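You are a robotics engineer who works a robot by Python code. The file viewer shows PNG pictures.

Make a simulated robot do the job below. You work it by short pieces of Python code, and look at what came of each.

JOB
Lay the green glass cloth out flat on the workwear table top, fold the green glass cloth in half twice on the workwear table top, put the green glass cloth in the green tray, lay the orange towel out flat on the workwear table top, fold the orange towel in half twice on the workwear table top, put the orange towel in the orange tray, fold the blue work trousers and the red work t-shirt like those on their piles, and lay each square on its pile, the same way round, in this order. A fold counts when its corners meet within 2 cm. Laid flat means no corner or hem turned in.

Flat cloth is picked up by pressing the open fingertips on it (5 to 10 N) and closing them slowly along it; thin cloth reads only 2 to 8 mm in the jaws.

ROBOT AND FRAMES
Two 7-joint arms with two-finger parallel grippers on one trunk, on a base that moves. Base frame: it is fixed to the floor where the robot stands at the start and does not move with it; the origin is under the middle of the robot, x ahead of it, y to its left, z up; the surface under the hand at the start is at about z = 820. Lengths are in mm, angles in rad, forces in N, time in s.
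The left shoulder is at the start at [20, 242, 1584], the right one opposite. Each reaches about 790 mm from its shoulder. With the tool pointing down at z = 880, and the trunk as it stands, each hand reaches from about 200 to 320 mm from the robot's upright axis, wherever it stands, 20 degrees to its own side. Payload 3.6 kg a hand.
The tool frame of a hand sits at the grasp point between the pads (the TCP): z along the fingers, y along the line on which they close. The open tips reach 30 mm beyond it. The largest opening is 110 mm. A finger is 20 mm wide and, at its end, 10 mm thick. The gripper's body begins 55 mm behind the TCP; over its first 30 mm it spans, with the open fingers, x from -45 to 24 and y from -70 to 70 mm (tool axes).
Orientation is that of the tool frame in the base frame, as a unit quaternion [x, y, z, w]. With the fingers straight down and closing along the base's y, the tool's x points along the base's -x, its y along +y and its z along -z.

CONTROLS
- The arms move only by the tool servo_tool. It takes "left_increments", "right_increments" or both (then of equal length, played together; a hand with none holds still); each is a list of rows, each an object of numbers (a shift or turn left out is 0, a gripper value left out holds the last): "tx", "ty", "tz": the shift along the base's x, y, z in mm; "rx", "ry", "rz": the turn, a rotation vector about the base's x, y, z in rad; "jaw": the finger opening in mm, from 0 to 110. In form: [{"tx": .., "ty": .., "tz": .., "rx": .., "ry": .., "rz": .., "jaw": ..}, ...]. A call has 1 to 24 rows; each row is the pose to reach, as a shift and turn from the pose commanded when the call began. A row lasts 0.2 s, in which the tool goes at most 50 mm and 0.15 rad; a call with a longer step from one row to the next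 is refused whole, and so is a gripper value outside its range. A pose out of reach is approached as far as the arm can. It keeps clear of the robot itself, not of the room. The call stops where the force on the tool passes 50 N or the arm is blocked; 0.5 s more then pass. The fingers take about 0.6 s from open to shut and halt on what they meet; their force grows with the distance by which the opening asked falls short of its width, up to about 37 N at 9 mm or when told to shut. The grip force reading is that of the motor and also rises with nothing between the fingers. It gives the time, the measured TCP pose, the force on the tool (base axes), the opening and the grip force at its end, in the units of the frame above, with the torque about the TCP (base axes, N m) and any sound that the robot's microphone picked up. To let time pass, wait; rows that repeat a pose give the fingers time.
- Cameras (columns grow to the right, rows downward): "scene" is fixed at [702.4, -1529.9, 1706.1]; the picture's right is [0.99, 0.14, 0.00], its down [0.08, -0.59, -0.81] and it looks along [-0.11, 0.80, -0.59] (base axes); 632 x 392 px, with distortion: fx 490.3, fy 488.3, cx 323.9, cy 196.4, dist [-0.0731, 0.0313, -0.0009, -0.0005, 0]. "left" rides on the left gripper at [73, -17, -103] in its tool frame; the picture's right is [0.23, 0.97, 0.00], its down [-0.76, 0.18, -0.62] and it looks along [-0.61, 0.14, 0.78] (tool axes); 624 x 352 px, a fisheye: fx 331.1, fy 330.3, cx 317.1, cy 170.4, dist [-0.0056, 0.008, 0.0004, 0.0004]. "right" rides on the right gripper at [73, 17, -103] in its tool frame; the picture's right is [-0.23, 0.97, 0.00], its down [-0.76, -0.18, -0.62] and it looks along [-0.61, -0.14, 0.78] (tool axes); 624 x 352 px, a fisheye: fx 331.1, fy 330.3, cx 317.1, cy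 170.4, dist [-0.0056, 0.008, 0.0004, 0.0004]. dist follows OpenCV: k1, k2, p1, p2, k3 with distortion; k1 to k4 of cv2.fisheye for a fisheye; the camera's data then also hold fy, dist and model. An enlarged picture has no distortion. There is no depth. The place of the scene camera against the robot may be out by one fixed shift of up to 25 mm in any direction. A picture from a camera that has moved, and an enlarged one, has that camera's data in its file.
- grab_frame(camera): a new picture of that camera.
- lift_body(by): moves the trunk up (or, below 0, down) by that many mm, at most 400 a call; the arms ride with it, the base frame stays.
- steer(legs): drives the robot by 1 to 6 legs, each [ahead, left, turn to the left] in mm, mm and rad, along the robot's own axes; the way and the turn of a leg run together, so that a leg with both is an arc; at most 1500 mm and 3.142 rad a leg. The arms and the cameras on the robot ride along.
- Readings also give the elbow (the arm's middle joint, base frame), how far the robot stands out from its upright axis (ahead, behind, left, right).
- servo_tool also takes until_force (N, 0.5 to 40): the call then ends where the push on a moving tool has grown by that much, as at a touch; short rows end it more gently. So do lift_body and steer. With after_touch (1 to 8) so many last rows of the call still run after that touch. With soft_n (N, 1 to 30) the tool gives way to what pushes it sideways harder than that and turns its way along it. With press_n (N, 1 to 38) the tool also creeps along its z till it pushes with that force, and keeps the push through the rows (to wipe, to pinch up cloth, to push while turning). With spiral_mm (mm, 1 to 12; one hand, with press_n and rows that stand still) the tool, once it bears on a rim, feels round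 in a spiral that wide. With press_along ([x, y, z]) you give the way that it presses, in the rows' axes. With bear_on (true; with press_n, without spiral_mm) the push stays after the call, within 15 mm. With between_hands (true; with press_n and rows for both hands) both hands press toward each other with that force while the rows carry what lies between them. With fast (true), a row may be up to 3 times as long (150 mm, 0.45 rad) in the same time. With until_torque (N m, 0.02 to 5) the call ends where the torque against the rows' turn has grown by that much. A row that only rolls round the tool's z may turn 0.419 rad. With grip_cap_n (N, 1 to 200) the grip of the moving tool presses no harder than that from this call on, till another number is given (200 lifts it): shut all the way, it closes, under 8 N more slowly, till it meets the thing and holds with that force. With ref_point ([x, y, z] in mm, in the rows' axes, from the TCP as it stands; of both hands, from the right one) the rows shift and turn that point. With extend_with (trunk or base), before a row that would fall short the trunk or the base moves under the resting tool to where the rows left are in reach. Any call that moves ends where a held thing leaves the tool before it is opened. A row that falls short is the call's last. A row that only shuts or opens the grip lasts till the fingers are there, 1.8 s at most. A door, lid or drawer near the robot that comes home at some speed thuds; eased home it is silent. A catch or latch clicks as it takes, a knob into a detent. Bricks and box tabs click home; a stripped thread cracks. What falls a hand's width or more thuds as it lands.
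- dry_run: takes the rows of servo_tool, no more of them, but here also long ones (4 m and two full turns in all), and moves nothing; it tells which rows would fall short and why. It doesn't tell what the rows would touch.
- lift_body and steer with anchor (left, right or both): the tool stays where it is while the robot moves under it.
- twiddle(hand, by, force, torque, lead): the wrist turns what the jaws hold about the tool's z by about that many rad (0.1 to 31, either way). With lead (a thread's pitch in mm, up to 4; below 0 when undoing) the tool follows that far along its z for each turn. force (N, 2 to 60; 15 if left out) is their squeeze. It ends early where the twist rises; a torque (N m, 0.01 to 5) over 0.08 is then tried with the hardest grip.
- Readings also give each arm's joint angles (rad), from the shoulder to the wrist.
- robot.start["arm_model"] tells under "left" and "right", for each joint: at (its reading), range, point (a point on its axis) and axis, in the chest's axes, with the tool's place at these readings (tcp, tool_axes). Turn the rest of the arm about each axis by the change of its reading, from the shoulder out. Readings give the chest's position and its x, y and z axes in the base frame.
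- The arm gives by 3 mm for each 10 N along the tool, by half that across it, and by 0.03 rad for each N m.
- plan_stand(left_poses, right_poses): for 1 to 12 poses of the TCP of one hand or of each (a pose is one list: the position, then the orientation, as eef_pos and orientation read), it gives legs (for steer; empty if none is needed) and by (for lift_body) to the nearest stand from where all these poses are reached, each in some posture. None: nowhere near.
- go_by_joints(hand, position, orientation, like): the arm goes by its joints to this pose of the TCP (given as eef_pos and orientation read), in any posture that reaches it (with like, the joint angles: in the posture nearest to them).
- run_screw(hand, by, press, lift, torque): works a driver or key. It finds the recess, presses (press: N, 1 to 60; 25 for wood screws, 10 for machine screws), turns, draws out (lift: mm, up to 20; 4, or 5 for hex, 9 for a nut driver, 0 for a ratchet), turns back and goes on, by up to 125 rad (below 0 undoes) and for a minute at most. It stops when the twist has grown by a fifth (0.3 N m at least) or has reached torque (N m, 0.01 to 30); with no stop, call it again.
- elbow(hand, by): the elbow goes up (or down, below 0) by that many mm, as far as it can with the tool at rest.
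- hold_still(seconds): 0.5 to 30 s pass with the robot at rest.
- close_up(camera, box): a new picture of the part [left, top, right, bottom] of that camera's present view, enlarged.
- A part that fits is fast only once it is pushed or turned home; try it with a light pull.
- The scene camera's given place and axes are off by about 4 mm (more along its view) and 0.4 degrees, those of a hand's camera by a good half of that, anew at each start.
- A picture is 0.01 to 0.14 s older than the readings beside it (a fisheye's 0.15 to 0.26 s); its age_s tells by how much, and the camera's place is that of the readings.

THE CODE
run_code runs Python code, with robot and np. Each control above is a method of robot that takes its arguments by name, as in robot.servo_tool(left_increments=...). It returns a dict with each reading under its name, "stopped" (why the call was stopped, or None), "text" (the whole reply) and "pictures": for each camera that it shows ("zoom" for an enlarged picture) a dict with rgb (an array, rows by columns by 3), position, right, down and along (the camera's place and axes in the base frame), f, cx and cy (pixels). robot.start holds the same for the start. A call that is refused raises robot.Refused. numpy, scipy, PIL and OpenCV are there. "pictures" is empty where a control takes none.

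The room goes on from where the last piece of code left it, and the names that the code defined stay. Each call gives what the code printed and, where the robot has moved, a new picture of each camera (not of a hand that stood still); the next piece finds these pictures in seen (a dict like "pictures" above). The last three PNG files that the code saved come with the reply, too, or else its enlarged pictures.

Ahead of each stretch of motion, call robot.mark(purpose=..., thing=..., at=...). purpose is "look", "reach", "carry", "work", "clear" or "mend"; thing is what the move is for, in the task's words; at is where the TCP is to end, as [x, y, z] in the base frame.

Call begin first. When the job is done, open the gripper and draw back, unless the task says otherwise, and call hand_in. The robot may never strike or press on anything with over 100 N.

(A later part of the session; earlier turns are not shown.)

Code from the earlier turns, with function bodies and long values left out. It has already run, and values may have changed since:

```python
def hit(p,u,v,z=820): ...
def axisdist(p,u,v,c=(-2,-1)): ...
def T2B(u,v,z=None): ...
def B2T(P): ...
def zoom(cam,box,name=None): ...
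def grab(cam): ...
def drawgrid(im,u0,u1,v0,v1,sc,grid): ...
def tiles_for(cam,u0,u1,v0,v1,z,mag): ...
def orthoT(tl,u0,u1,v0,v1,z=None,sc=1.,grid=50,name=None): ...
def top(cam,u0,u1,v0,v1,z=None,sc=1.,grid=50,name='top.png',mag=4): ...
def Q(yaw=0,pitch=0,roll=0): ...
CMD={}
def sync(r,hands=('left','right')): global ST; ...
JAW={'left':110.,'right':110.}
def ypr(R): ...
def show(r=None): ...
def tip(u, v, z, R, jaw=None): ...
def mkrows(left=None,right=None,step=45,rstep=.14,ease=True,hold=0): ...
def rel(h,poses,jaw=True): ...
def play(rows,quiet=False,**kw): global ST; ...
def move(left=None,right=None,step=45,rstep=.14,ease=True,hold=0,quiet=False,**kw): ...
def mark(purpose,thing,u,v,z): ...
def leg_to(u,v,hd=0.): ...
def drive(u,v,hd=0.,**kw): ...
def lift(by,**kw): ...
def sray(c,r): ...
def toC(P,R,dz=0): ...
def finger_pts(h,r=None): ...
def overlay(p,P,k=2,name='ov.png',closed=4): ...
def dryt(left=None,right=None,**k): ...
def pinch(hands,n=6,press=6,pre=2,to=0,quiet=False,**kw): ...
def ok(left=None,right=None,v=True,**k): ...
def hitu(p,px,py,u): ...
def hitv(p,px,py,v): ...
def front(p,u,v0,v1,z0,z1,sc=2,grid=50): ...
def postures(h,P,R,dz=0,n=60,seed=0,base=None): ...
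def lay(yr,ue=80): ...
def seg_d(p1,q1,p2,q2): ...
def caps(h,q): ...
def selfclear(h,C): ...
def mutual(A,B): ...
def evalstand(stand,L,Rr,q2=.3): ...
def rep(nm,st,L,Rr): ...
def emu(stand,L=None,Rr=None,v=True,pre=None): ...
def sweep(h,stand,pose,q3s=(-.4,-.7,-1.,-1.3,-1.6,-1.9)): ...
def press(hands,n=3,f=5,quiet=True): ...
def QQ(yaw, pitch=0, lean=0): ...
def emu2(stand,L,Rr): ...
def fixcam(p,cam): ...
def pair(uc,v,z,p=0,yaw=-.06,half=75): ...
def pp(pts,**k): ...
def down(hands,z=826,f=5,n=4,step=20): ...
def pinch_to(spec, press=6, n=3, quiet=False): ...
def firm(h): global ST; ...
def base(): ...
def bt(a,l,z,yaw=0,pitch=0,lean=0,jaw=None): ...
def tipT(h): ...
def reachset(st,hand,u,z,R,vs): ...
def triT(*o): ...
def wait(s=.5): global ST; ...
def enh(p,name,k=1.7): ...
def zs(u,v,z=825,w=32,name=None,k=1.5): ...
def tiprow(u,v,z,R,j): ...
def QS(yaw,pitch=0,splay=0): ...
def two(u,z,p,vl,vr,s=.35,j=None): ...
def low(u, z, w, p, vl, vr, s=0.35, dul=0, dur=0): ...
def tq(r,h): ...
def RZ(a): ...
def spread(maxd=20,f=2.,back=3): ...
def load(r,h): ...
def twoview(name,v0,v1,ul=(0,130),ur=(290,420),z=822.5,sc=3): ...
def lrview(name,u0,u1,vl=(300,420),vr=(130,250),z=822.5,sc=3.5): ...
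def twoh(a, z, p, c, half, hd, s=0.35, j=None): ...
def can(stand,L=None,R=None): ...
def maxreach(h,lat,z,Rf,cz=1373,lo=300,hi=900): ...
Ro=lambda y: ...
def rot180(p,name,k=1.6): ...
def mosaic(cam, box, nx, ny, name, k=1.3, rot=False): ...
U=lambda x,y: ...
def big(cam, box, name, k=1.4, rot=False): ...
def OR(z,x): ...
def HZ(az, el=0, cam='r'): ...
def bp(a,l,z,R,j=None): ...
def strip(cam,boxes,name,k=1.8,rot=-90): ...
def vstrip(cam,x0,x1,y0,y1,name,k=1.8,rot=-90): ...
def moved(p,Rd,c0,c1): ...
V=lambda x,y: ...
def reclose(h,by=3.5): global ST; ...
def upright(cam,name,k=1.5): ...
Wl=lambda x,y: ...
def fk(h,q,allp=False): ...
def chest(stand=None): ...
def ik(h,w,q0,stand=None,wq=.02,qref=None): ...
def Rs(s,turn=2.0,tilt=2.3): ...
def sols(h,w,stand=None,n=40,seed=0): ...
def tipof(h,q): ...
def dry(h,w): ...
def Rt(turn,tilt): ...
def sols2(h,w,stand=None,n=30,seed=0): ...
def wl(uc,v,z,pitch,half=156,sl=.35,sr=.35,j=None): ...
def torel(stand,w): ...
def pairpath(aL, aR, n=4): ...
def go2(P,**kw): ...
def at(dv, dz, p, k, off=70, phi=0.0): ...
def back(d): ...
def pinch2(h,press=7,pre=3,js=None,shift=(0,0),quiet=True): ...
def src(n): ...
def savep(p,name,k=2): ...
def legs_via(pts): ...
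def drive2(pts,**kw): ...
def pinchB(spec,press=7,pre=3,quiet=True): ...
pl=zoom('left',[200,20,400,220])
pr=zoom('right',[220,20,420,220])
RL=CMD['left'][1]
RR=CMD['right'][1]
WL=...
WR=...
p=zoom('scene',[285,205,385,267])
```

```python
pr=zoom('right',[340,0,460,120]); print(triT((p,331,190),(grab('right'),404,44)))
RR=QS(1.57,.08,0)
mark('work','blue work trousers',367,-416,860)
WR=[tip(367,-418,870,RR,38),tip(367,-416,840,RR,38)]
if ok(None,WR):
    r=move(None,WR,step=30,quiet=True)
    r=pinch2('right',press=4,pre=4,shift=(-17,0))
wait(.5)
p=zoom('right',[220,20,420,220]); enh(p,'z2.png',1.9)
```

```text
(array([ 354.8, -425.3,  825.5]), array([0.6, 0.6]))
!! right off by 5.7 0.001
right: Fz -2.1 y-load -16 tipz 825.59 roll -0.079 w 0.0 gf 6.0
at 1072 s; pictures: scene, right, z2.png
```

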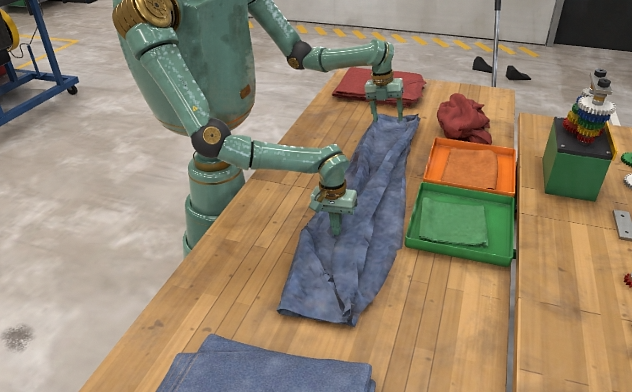

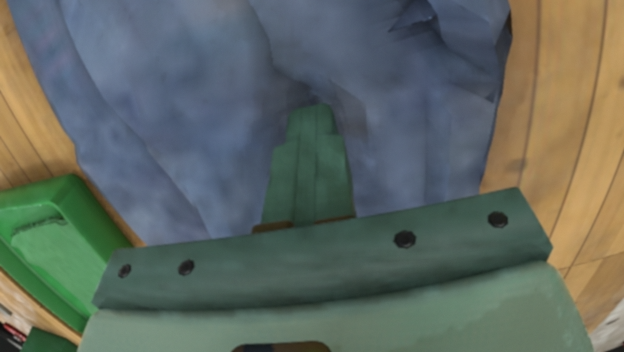

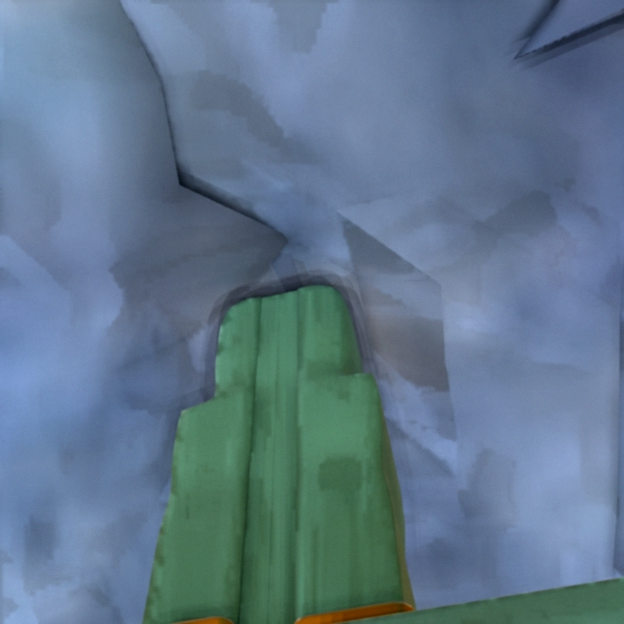

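```python
RR=QS(1.57,.02,0)
mark('mend','blue work trousers',374,-410,856)
WR=[tip(352,-414,842,RR,10),tip(374,-408,842,RR,50),tip(374,-408,828,RR,50)]
r=move(None,WR,step=30,quiet=True)
r=pinch2('right',press=7,pre=4,shift=(-23,0))
wait(.5)
p=zoom('right',[220,20,420,220]); enh(p,'z2.png',1.9)
```

```text
right: Fz -6.6 y-load -9 tipz 826.22 roll -0.033 w 11.1 gf 37.3
at 1076 s; pictures: scene, right, z2.png
```

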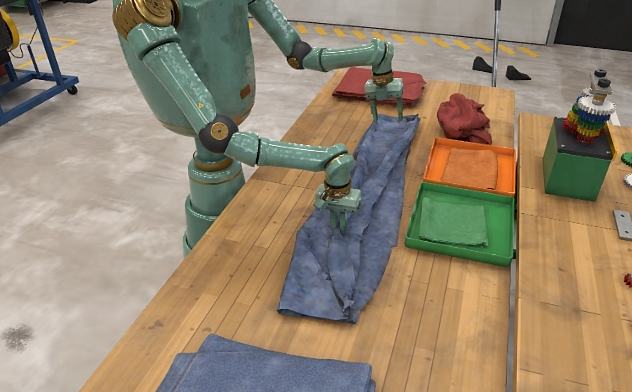

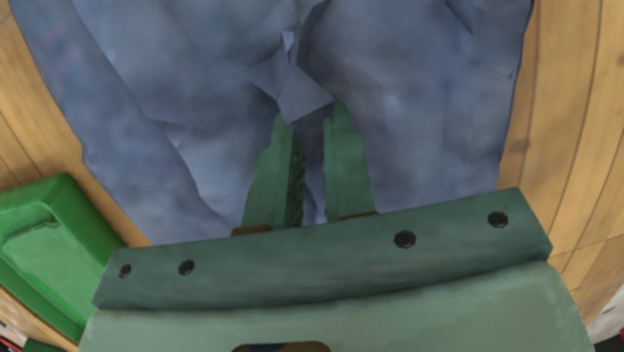

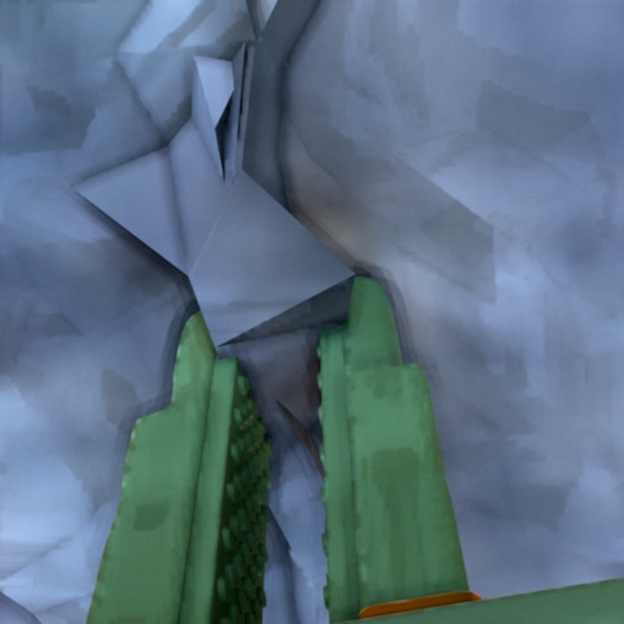

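```python
mark('work','blue work trousers',400,-410,915)
r=move(None,[tip(365,-408,860,QS(1.57,.1,0)),tip(400,-408,888,QS(1.57,.25,0))],step=20,hold=2)
p=zoom('scene',[280,170,400,290]); enh(p,'z1.png',1.8)
```

```text
L T [382.3  19.7 987.7] ypr [-1.57 -0.    0.19] F [-0.1 -0.6 -0.8] w 70.6 gf 0.1 elb [  72.   83. 1120.]
R T [ 390.3 -409.6  915.9] ypr [ 1.57 -0.   -0.24] F [-0.5  1.   0.3] w 10.4 gf 37.3 elb [  86. -534. 1142.]
base [-136.8 -205.9] -0.001 chest z 1374.3 t 1077.7 stopped None
  > right joints allow a turn about the tool's z of: [4.014, -2.618] | stops so far: 1
at 1078 s; pictures: scene, right, z1.png
```

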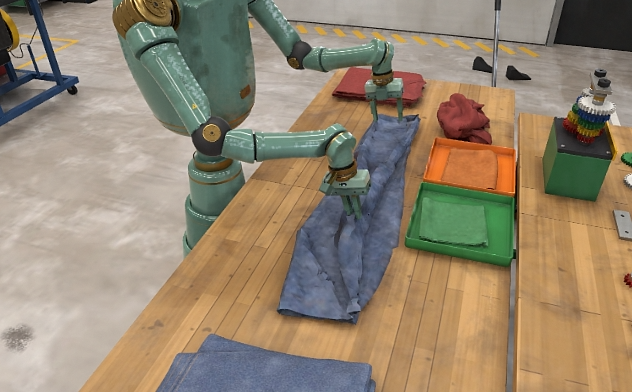

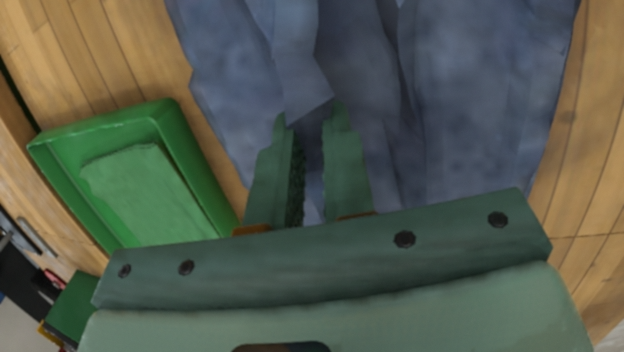

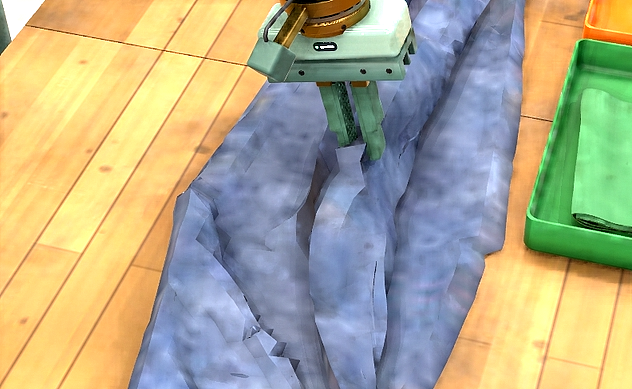

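```python
mark('work','blue work trousers',460,-414,885)
r=move(None,[tip(440,-412,892,QS(1.57,.42,0)),tip(475,-416,865,QS(1.57,.6,0))],step=20,hold=2)
tl=top('scene',150,560,-800,400,z=830,sc=1.2,name='z1.png')
p=zoom('scene',[300,170,420,290]); enh(p,'z2.png',1.8)
```

```text
L T [382.3  19.8 987.6] ypr [-1.57 -0.    0.19] F [-0.   0.6  0.3] w 70.6 gf 0.0 elb [  72.   83. 1120.]
R T [ 456.1 -416.9  887.9] ypr [ 1.57  0.   -0.58] F [ 0.9  0.5 -0.6] w 10.4 gf 36.8 elb [  99. -517. 1144.]
base [-136.8 -205.9] -0.001 chest z 1374.3 t 1079.4 stopped None
  > right joints allow a turn about the tool's z of: [3.84, -3.316] | stops so far: 1
at 1079 s; pictures: scene, right, z1.png, z2.png
```

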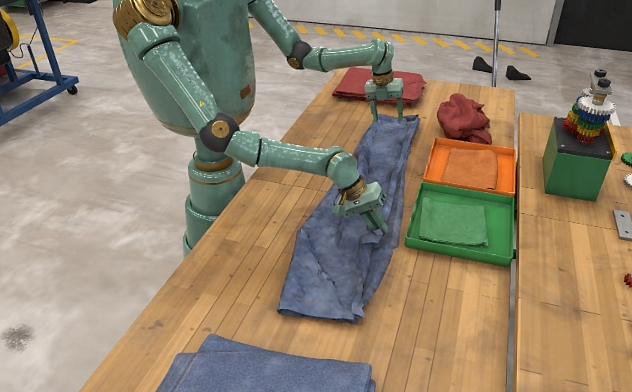

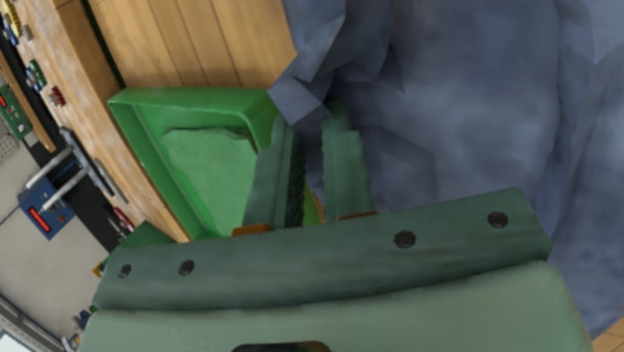

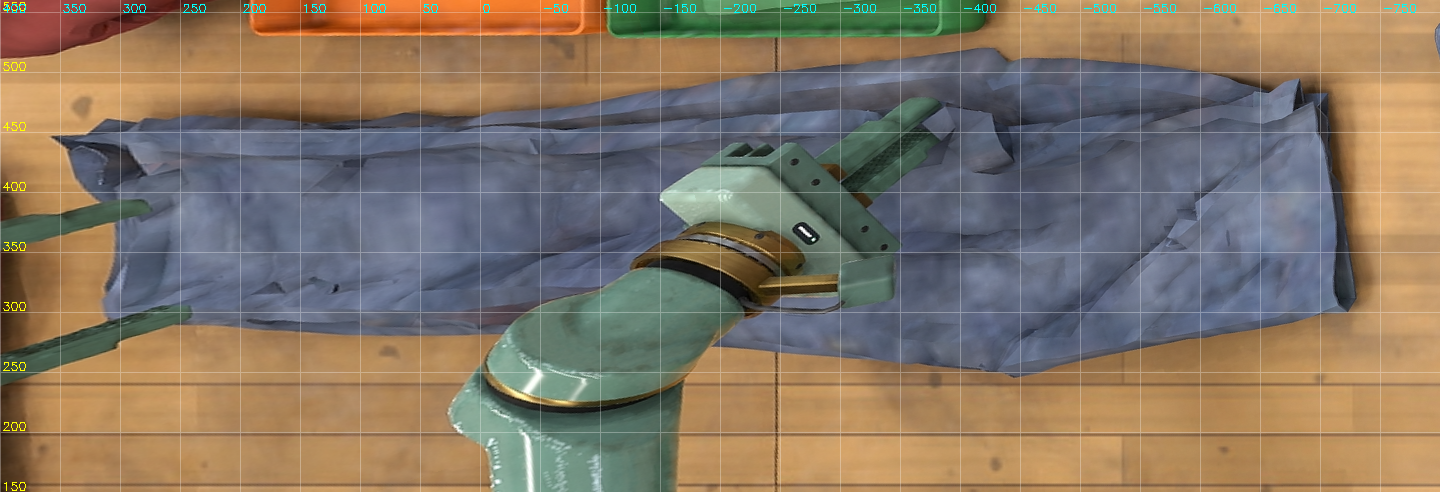

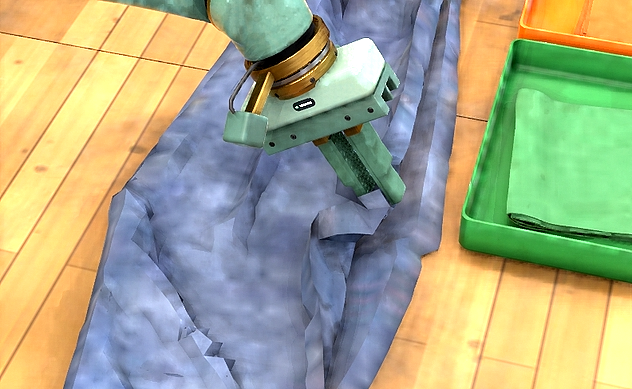

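```python
RR=QS(1.57,.7,0)
WR=[tip(497,-422,856,QS(1.57,.68,0)),tip(503,-428,856,RR,24),tip(508,-434,862,RR,24),tip(495,-440,900,RR,30),tip(420,-460,980,QS(1.57,.3,0),60)]
print(ok(None,WR))
r=move(None,WR[:3],step=10,quiet=True)
mark('clear','blue work trousers',410,-460,1010)
r=move(None,WR[3:],hold=3)
tl=top('scene',150,560,-800,400,z=830,sc=1.2,name='z1.png')
p=zoom('scene',[300,190,420,310]); enh(p,'z2.png',1.8)
```

```text
True
L T [382.2  19.7 987.6] ypr [-1.57 -0.    0.19] F [ 0.2 -0.4 -0.3] w 70.6 gf 0.0 elb [  72.   83. 1120.]
R T [ 409.1 -462.3 1005.5] ypr [ 1.58 -0.   -0.29] F [0.5 1.1 0. ] w 59.6 gf 0.0 elb [  91. -585. 1171.]
base [-136.8 -205.9] -0.001 chest z 1374.3 t 1082.7 stopped None
  > right joints allow a turn about the tool's z of: [4.189, -2.443] | stops so far: 1
at 1083 s; pictures: scene, right, z1.png, z2.png
```

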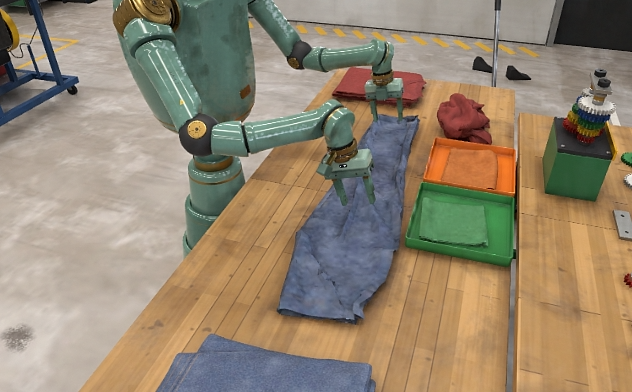

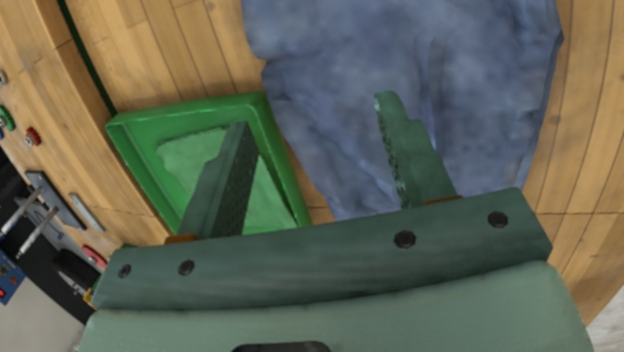

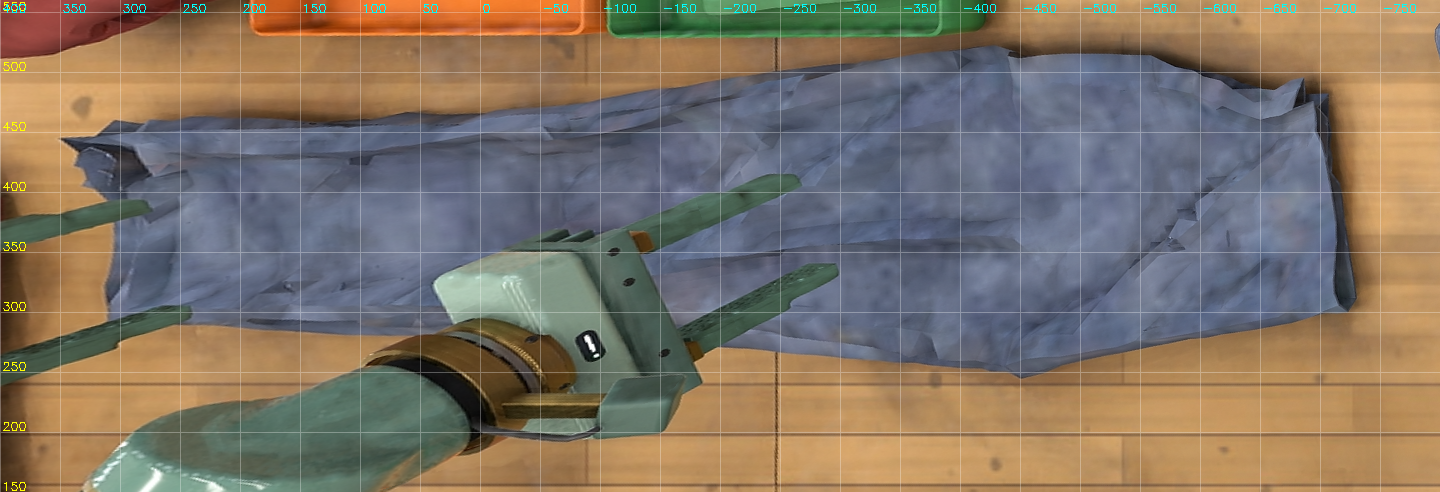

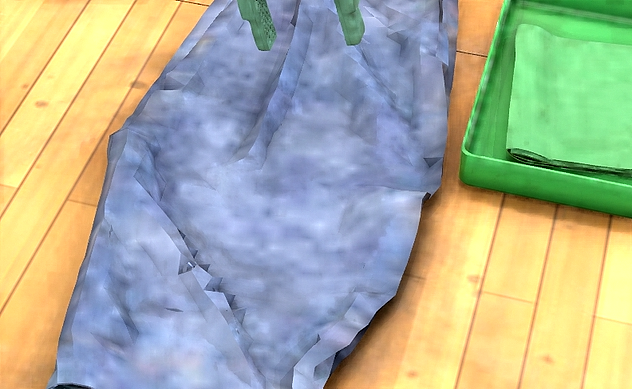

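```python
mark('reach','blue work trousers',370,310,930)
WL=[tip(375,200,945,QS(-1.57,.25,0),80),tip(372,322,905,QS(-1.57,.25,0),100)]
WR=[tip(400,-620,950,QS(1.57,.3,0),80),tip(390,-715,905,QS(1.57,.3,0),100)]
if ok(WL,WR): r=move(WL,WR,hold=3)
pl=zoom('left',[250,0,450,200]); rot180(pl,'z1.png',1.9)
pl2=zoom('left',[100,0,300,200]); rot180(pl2,'z2.png',1.9)
pr=zoom('right',[170,0,370,200]); rot180(pr,'z3.png',1.9)
```

```text
L T [361.6 321.7 933.8] ypr [-1.58 -0.    0.24] F [0.4 0.2 0.4] w 100.2 gf 0.0 elb [  53.  211. 1165.]
R T [ 379.4 -717.   931.5] ypr [ 1.57 -0.   -0.29] F [-0.6 -0.8  0. ] w 99.8 gf 0.0 elb [  57. -650. 1196.]
base [-136.8 -205.9] -0.001 chest z 1374.3 t 1085.2 stopped None
  > left joints allow a turn about the tool's z of: [1.571, -5.411] | right joints allow a turn about the tool's z of: [4.538, -1.571] | stops so far: 1
at 1085 s; pictures: scene, right, left, z1.png, z2.png, z3.png
```

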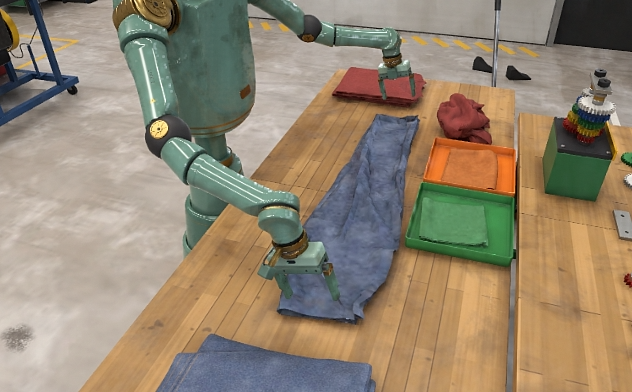

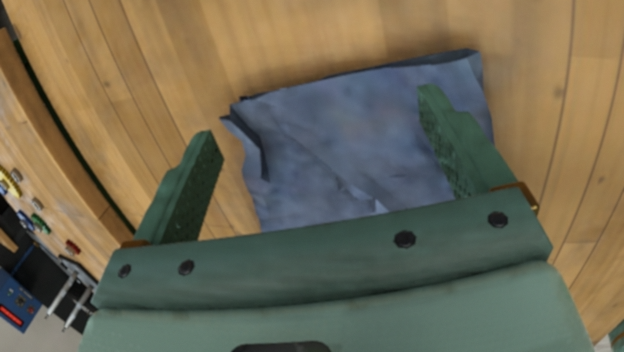

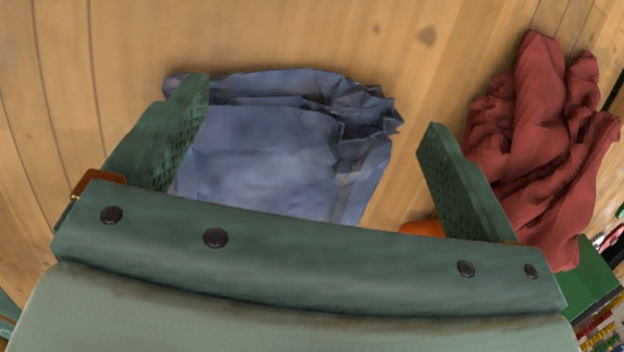

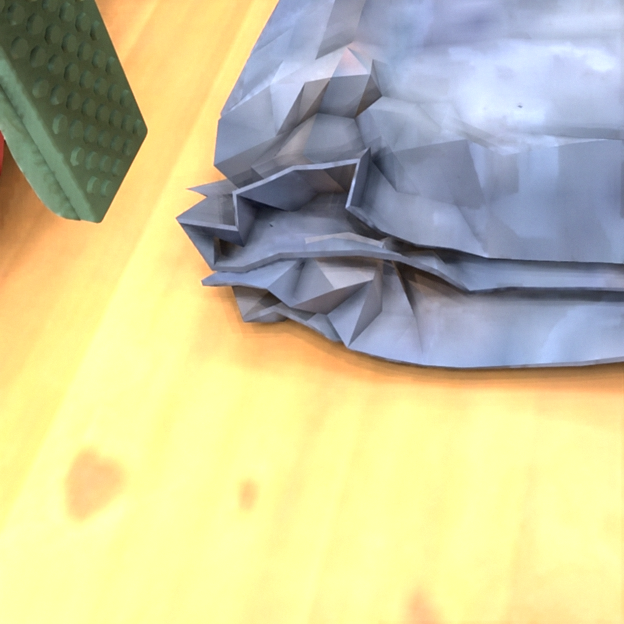

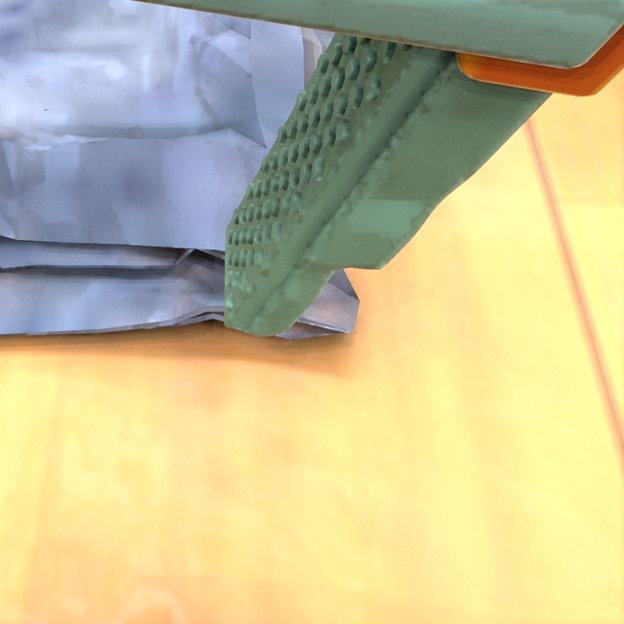

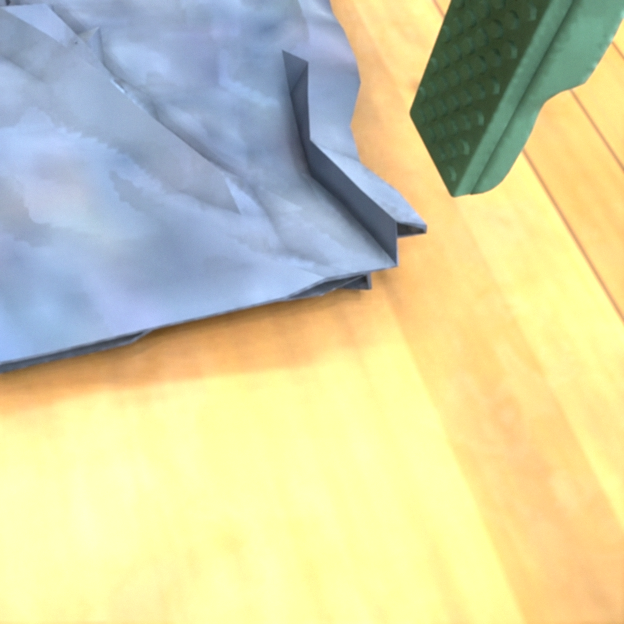

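```python
s1=zoom('scene',[335,300,375,325]); enh(s1,'z1.png',1.9)
s2=zoom('scene',[390,108,430,133]); enh(s2,'z2.png',1.9)
s3=zoom('scene',[362,106,402,131]); enh(s3,'z3.png',1.9)
```

```text
at 1085 s; pictures: z1.png, z2.png, z3.png
```

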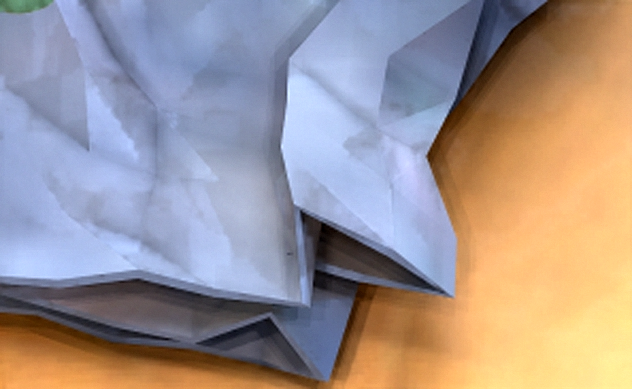

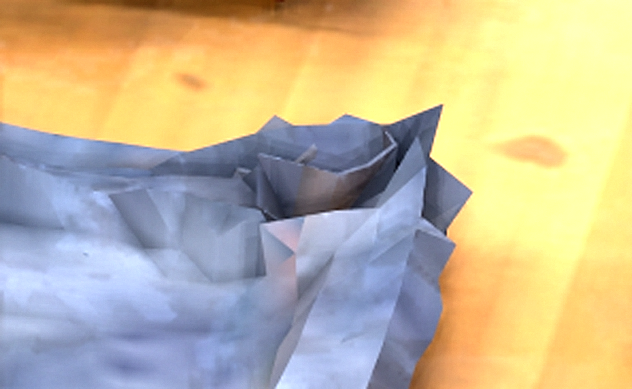

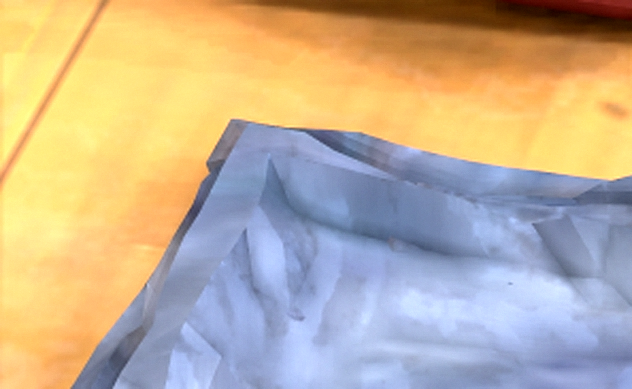

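```python
print('waist top',triT((s1,453,296),(pr,*U(427,232))))
print('waist bottom',triT((s1,329,379),(pr,*U(371,288))))
print('waist top kink',triT((s1,307,305),(pr,*U(396,266))))
print('hem top tip',triT((s2,441,105),(pl,*U(178,217))))
print('hem top mid',triT((s2,262,222),(pl,*U(368,150))))
print('hem bottom tip',triT((s2,472,192),(pl,*U(202,283))))
print('hem bottom inner',B2T(hit(pl2,*U(355,332),826)))
tl=top('left',250,500,180,360,z=830,sc=4,grid=25,name='z1.png',mag=3)
tl=top('right',270,520,-760,-600,z=830,sc=4,grid=25,name='z2.png',mag=3)
```

```text
waist top (array([ 496.9, -689.7,  836.4]), array([1.8, 1.8]))
waist bottom (array([ 481.1, -698.6,  822. ]), array([1.6, 1.6]))
waist top kink (array([ 478. , -701.6,  840.8]), array([1.6, 1.6]))
hem top tip (array([450.8, 295.2, 856.6]), array([0.2, 0.2]))
hem top mid (array([415. , 258.3, 837.3]), array([0.2, 0.2]))
hem bottom tip (array([457.8, 300. , 830.1]), array([3., 3.]))
hem bottom inner [288.87 300.29 826.  ]
at 1085 s; pictures: z1.png, z2.png
```

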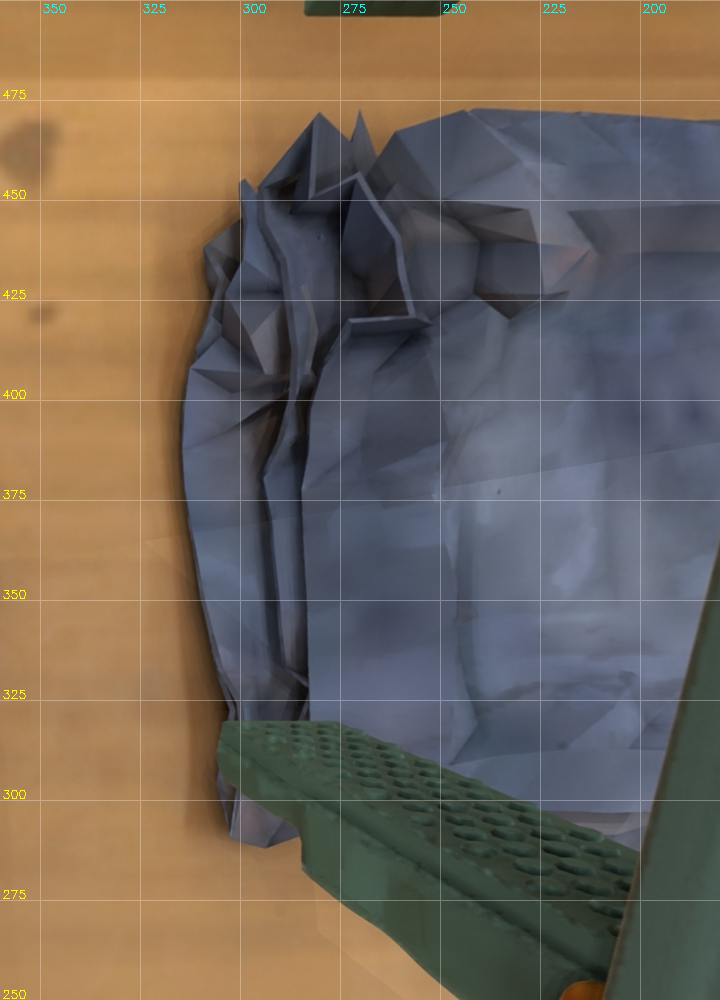

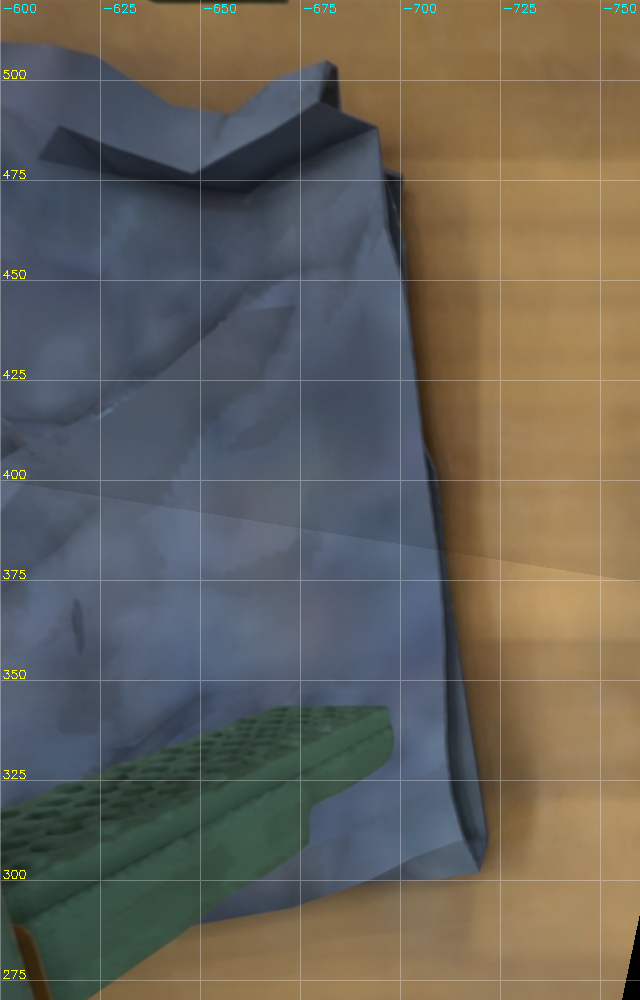

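```python
RL=QQ(0,.24,-.02)
G=[tip(366,300,870,QQ(-.6,.24,0),70),tip(368,291,848,QQ(0,.24,-.02),54),tip(368,291,830,RL,54)]
F=[tip(370,240,890,QQ(0,.24,0)),tip(374,185,980,QQ(0,.24,0)),tip(378,90,1050,QQ(0,.24,0)),tip(382,-9,1065,QQ(0,.24,0)),tip(386,-110,1040,QQ(0,.26,-.05)),tip(389,-195,970,QQ(0,.28,-.12)),tip(391,-245,900,QQ(0,.3,-.2)),tip(392,-268,845,QQ(0,.32,-.25)),tip(392,-305,845,QQ(0,.35,-.33))]
print(ok(G+F))
```

```text
True
at 1085 s; pictures: scene
```

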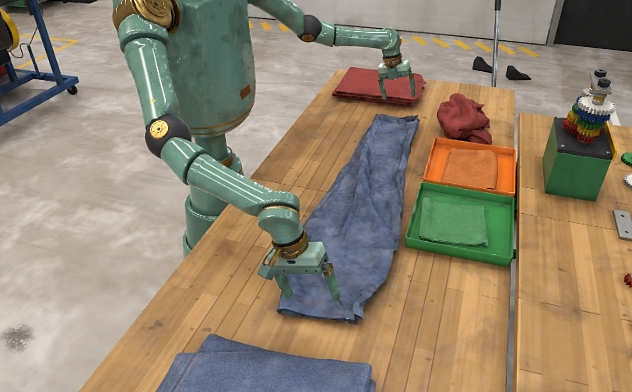

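```python
RL=QQ(0,.24,-.075)
G=[tip(366,305,885,QQ(-.7,.24,0),70),tip(368,292,855,QQ(0,.24,-.07),54),tip(368,291,831,RL,54)]
if ok(G):
    r=move(G,step=35,quiet=True)
    r=pinch2('left',press=8,pre=4,shift=(0,-20))
wait(.5); print(tipT('left'))
p=zoom('left',[220,0,420,200]); rot180(p,'z1.png',1.9)
s2=zoom('scene',[368,103,428,140]); enh(s2,'z2.png',1.9)
```

```text
left: Fz -2.0 y-load -35 tipz 825.97 roll -0.083 w 54.2 gf 0.0
[367.61 289.41 825.96]
at 1090 s; pictures: scene, left, z1.png, z2.png
```

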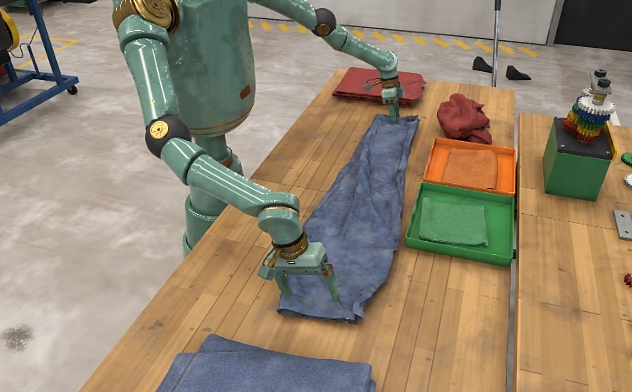

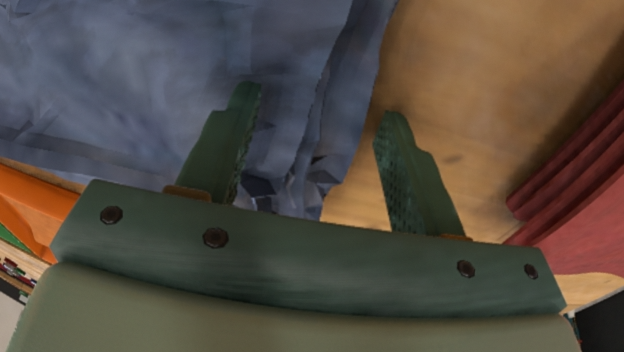

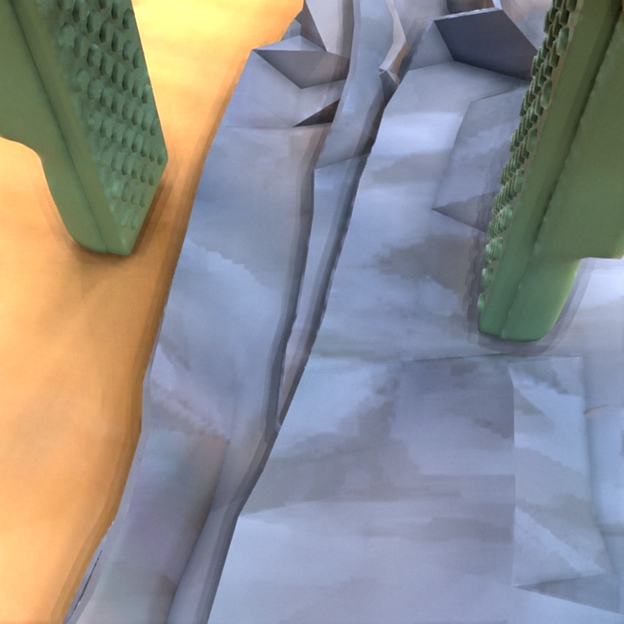

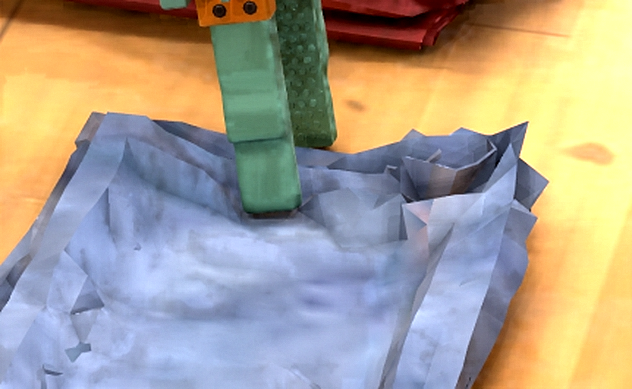

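```python
JAW['left']=54.
RL=QQ(0,.36,-.07)
r=move([tip(367,290,828,RL,54)],step=20,quiet=True)
r=pinch2('left',press=8,pre=4,shift=(0,-20)); print([l for l in r['text'].split('\n') if 'reach' in l])
wait(.5); print(tipT('left'))
p=zoom('left',[220,0,420,200]); rot180(p,'z1.png',1.9)
s2=zoom('scene',[368,103,428,140]); enh(s2,'z2.png',1.9)
```

```text
left: Fz -9.6 y-load -5 tipz 826.93 roll -0.062 w 7.5 gf 10.7
[]
[368.8  271.83 826.93]
at 1093 s; pictures: scene, left, z1.png, z2.png
```

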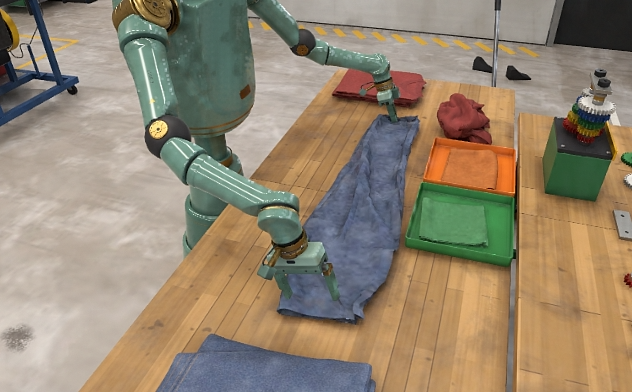

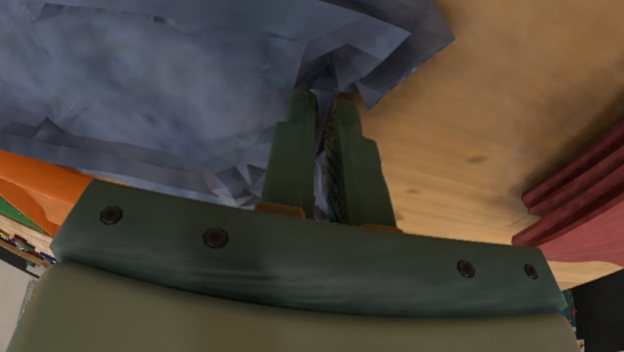

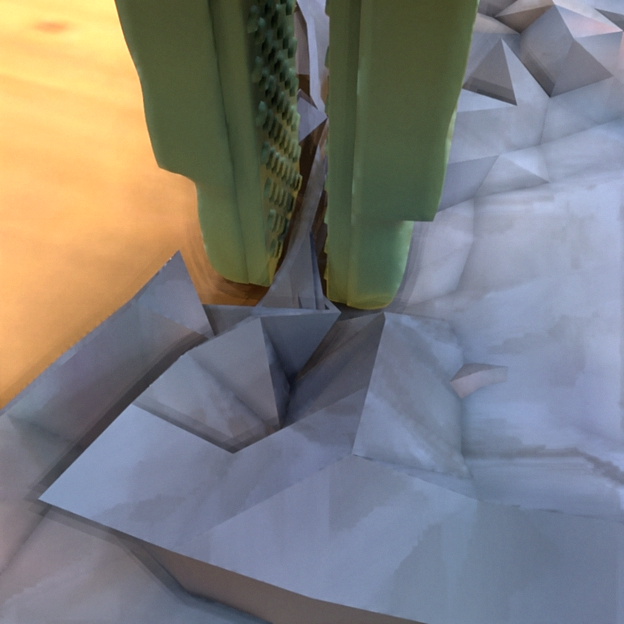

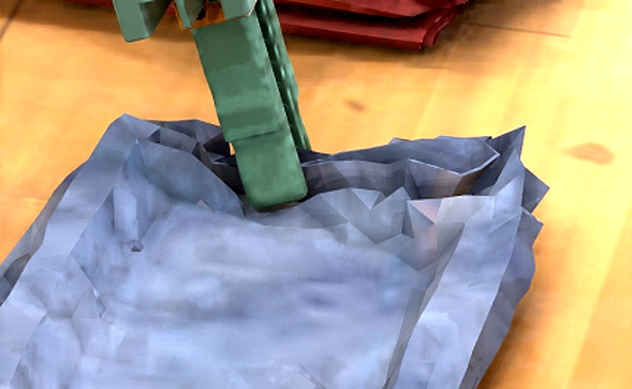

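```python
reclose('left')
mark('work','blue work trousers',365,185,1005)
r=move([tip(370,255,870,QQ(0,.34,-.04)),tip(373,200,965,QQ(0,.32,0))],step=30,hold=3)
s2=zoom('scene',[345,70,445,160]); enh(s2,'z2.png',1.8)
```

```text
left 5.1 23.6
L T [364.  198.7 991.5] ypr [-0.    0.32 -0.01] F [ 0.8 -0.4 -1.3] w 5.1 gf 23.2 elb [  32.  126. 1108.]
R T [ 379.3 -717.3  931.5] ypr [ 1.57 -0.   -0.29] F [-0.2  0.6 -0.9] w 99.8 gf 0.0 elb [  56. -648. 1199.]
base [-136.8 -205.9] -0.001 chest z 1375.7 t 1097.4 stopped None
  > left joints allow a turn about the tool's z of: [3.665, -4.363] | stops so far: 1
at 1098 s; pictures: scene, left, z2.png
```

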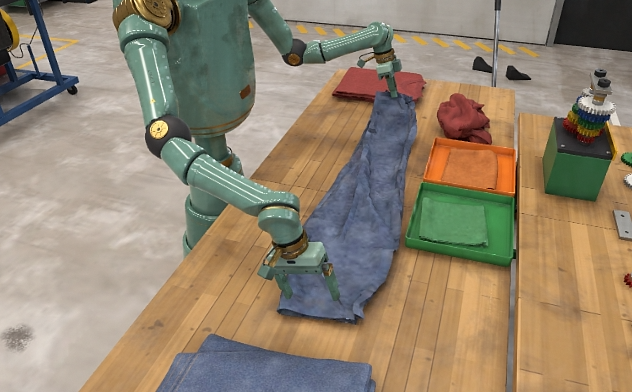

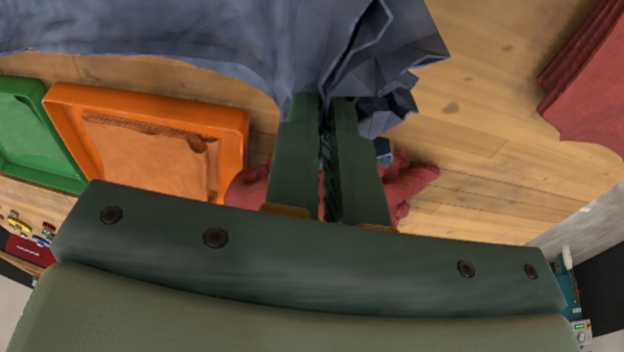

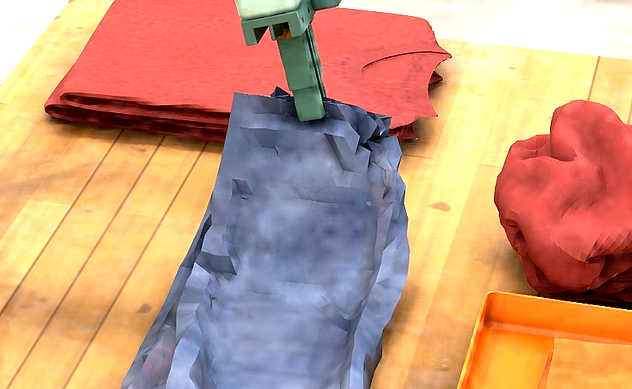

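```python
mark('work','blue work trousers',382,-245,915)
F=[tip(378,100,1045,QQ(0,.28,0)),tip(382,-9,1062,QQ(0,.26,0)),tip(386,-110,1035,QQ(0,.26,-.05)),tip(389,-195,965,QQ(0,.28,-.12)),tip(392,-250,890,QQ(0,.3,-.2))]
if ok(F): r=move(F,step=40,hold=3)
print(tipT('left'))
s2=zoom('scene',[300,130,430,250]); enh(s2,'z2.png',1.8)
tl=top('scene',150,560,-800,100,z=830,sc=1.4,name='z1.png')
```

```text
L T [ 382.1 -245.8  914.9] ypr [ 0.05  0.28 -0.22] F [-0.2  2.   0.1] w 5.1 gf 23.0 elb [  83.  -58. 1143.]
R T [ 379.3 -717.4  931.4] ypr [ 1.57 -0.   -0.29] F [-0.1 -0.   0.1] w 99.8 gf 0.0 elb [  56. -648. 1199.]
base [-136.8 -205.9] -0.001 chest z 1374.9 t 1101.2 stopped None
  > left joints allow a turn about the tool's z of: [4.363, 0.0] | stops so far: 1
[ 390.65 -251.76  886.77]
at 1101 s; pictures: scene, left, z2.png, z1.png
```

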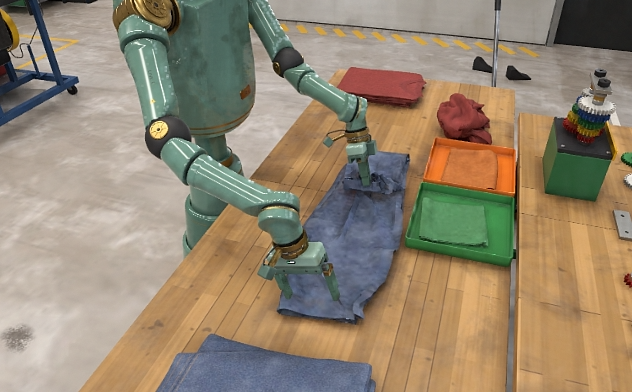

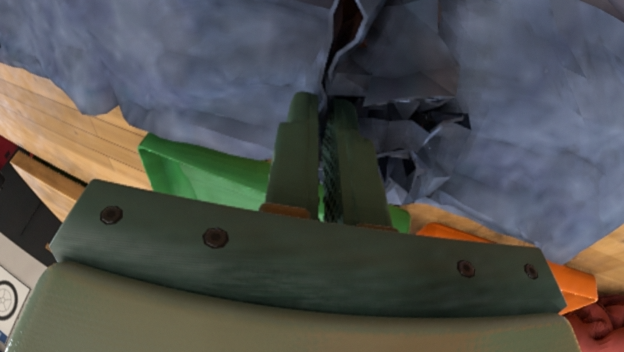

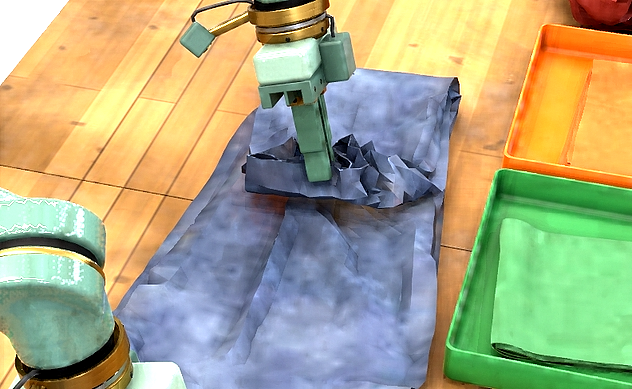

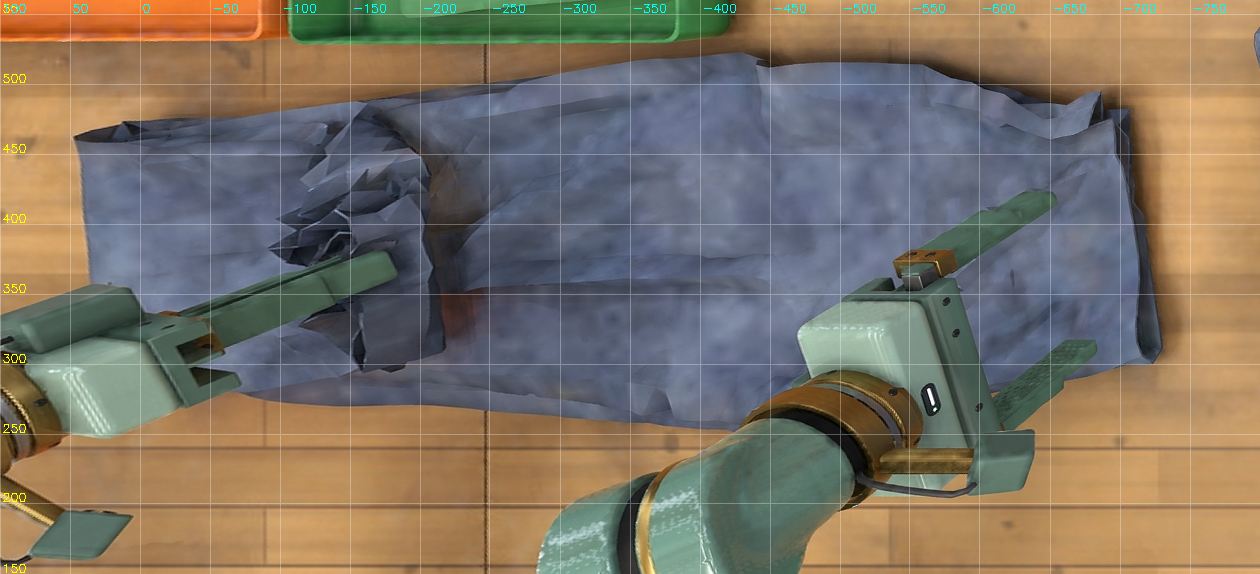

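```python
for bv in (-330,-400,-470):
    print(bv,[(ln,can((-137,bv,0,1375),[tip(392,-252,887,QQ(0,.3,-.2)),tip(393,-282,848,QQ(0,.3,ln)),tip(393,-320,848,QQ(0,.3,ln-.2))],None)) for ln in (.2,.4,.6,.8)])
```

```text
-330 [(0.2, True), (0.4, False), (0.6, False), (0.8, False)]
-400 [(0.2, True), (0.4, True), (0.6, False), (0.8, False)]
-470 [(0.2, True), (0.4, True), (0.6, True), (0.8, False)]
at 1101 s; pictures: scene
```

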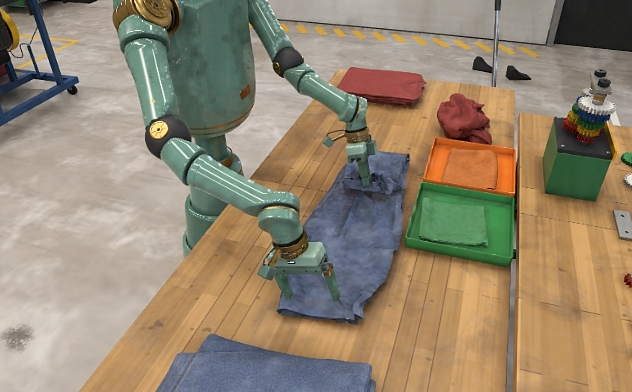

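```python
mark('work','blue work trousers',385,-295,875)
r=drive(-137,-470,0,anchor='both')
W=[tip(393,-266,870,QQ(0,.3,.2)),tip(394,-278,850,QQ(0,.3,.6))]
if ok(W): r=move(W,step=20,hold=3)
print(tipT('left'))
s2=zoom('scene',[310,145,420,225]); enh(s2,'z2.png',1.8)
tl=top('scene',150,560,-800,100,z=830,sc=1.4,name='z1.png')
```

```text
L T [ 382.3 -246.8  916.4] ypr [ 0.05  0.28 -0.22] F [0.1 0.3 0.3] w 5.1 gf 23.2 elb [  45. -167. 1106.]
R T [ 379.2 -718.9  931.2] ypr [ 1.57 -0.   -0.29] F [0.3 0.2 0.2] w 99.8 gf 0.1 elb [  64. -840. 1147.]
base [-137.4 -470.1] -0.005 chest z 1374.7 t 1107.1 stopped None
  > stops so far: 1
L T [ 385.1 -293.7  872.9] ypr [-0.17  0.25  0.62] F [-0.   0.1 -0.3] w 5.0 gf 23.1 elb [  90. -275. 1135.]
R T [ 379.1 -719.2  931. ] ypr [ 1.57 -0.   -0.29] F [-0.2 -0.4 -0.1] w 99.8 gf 0.0 elb [  64. -840. 1147.]
base [-137.4 -470. ] -0.005 chest z 1374.7 t 1109.5 stopped None
  > left joints allow a turn about the tool's z of: [4.363, -2.094] | stops so far: 1
[ 394.05 -277.58  849.22]
at 1110 s; pictures: scene, left, z2.png, z1.png
```

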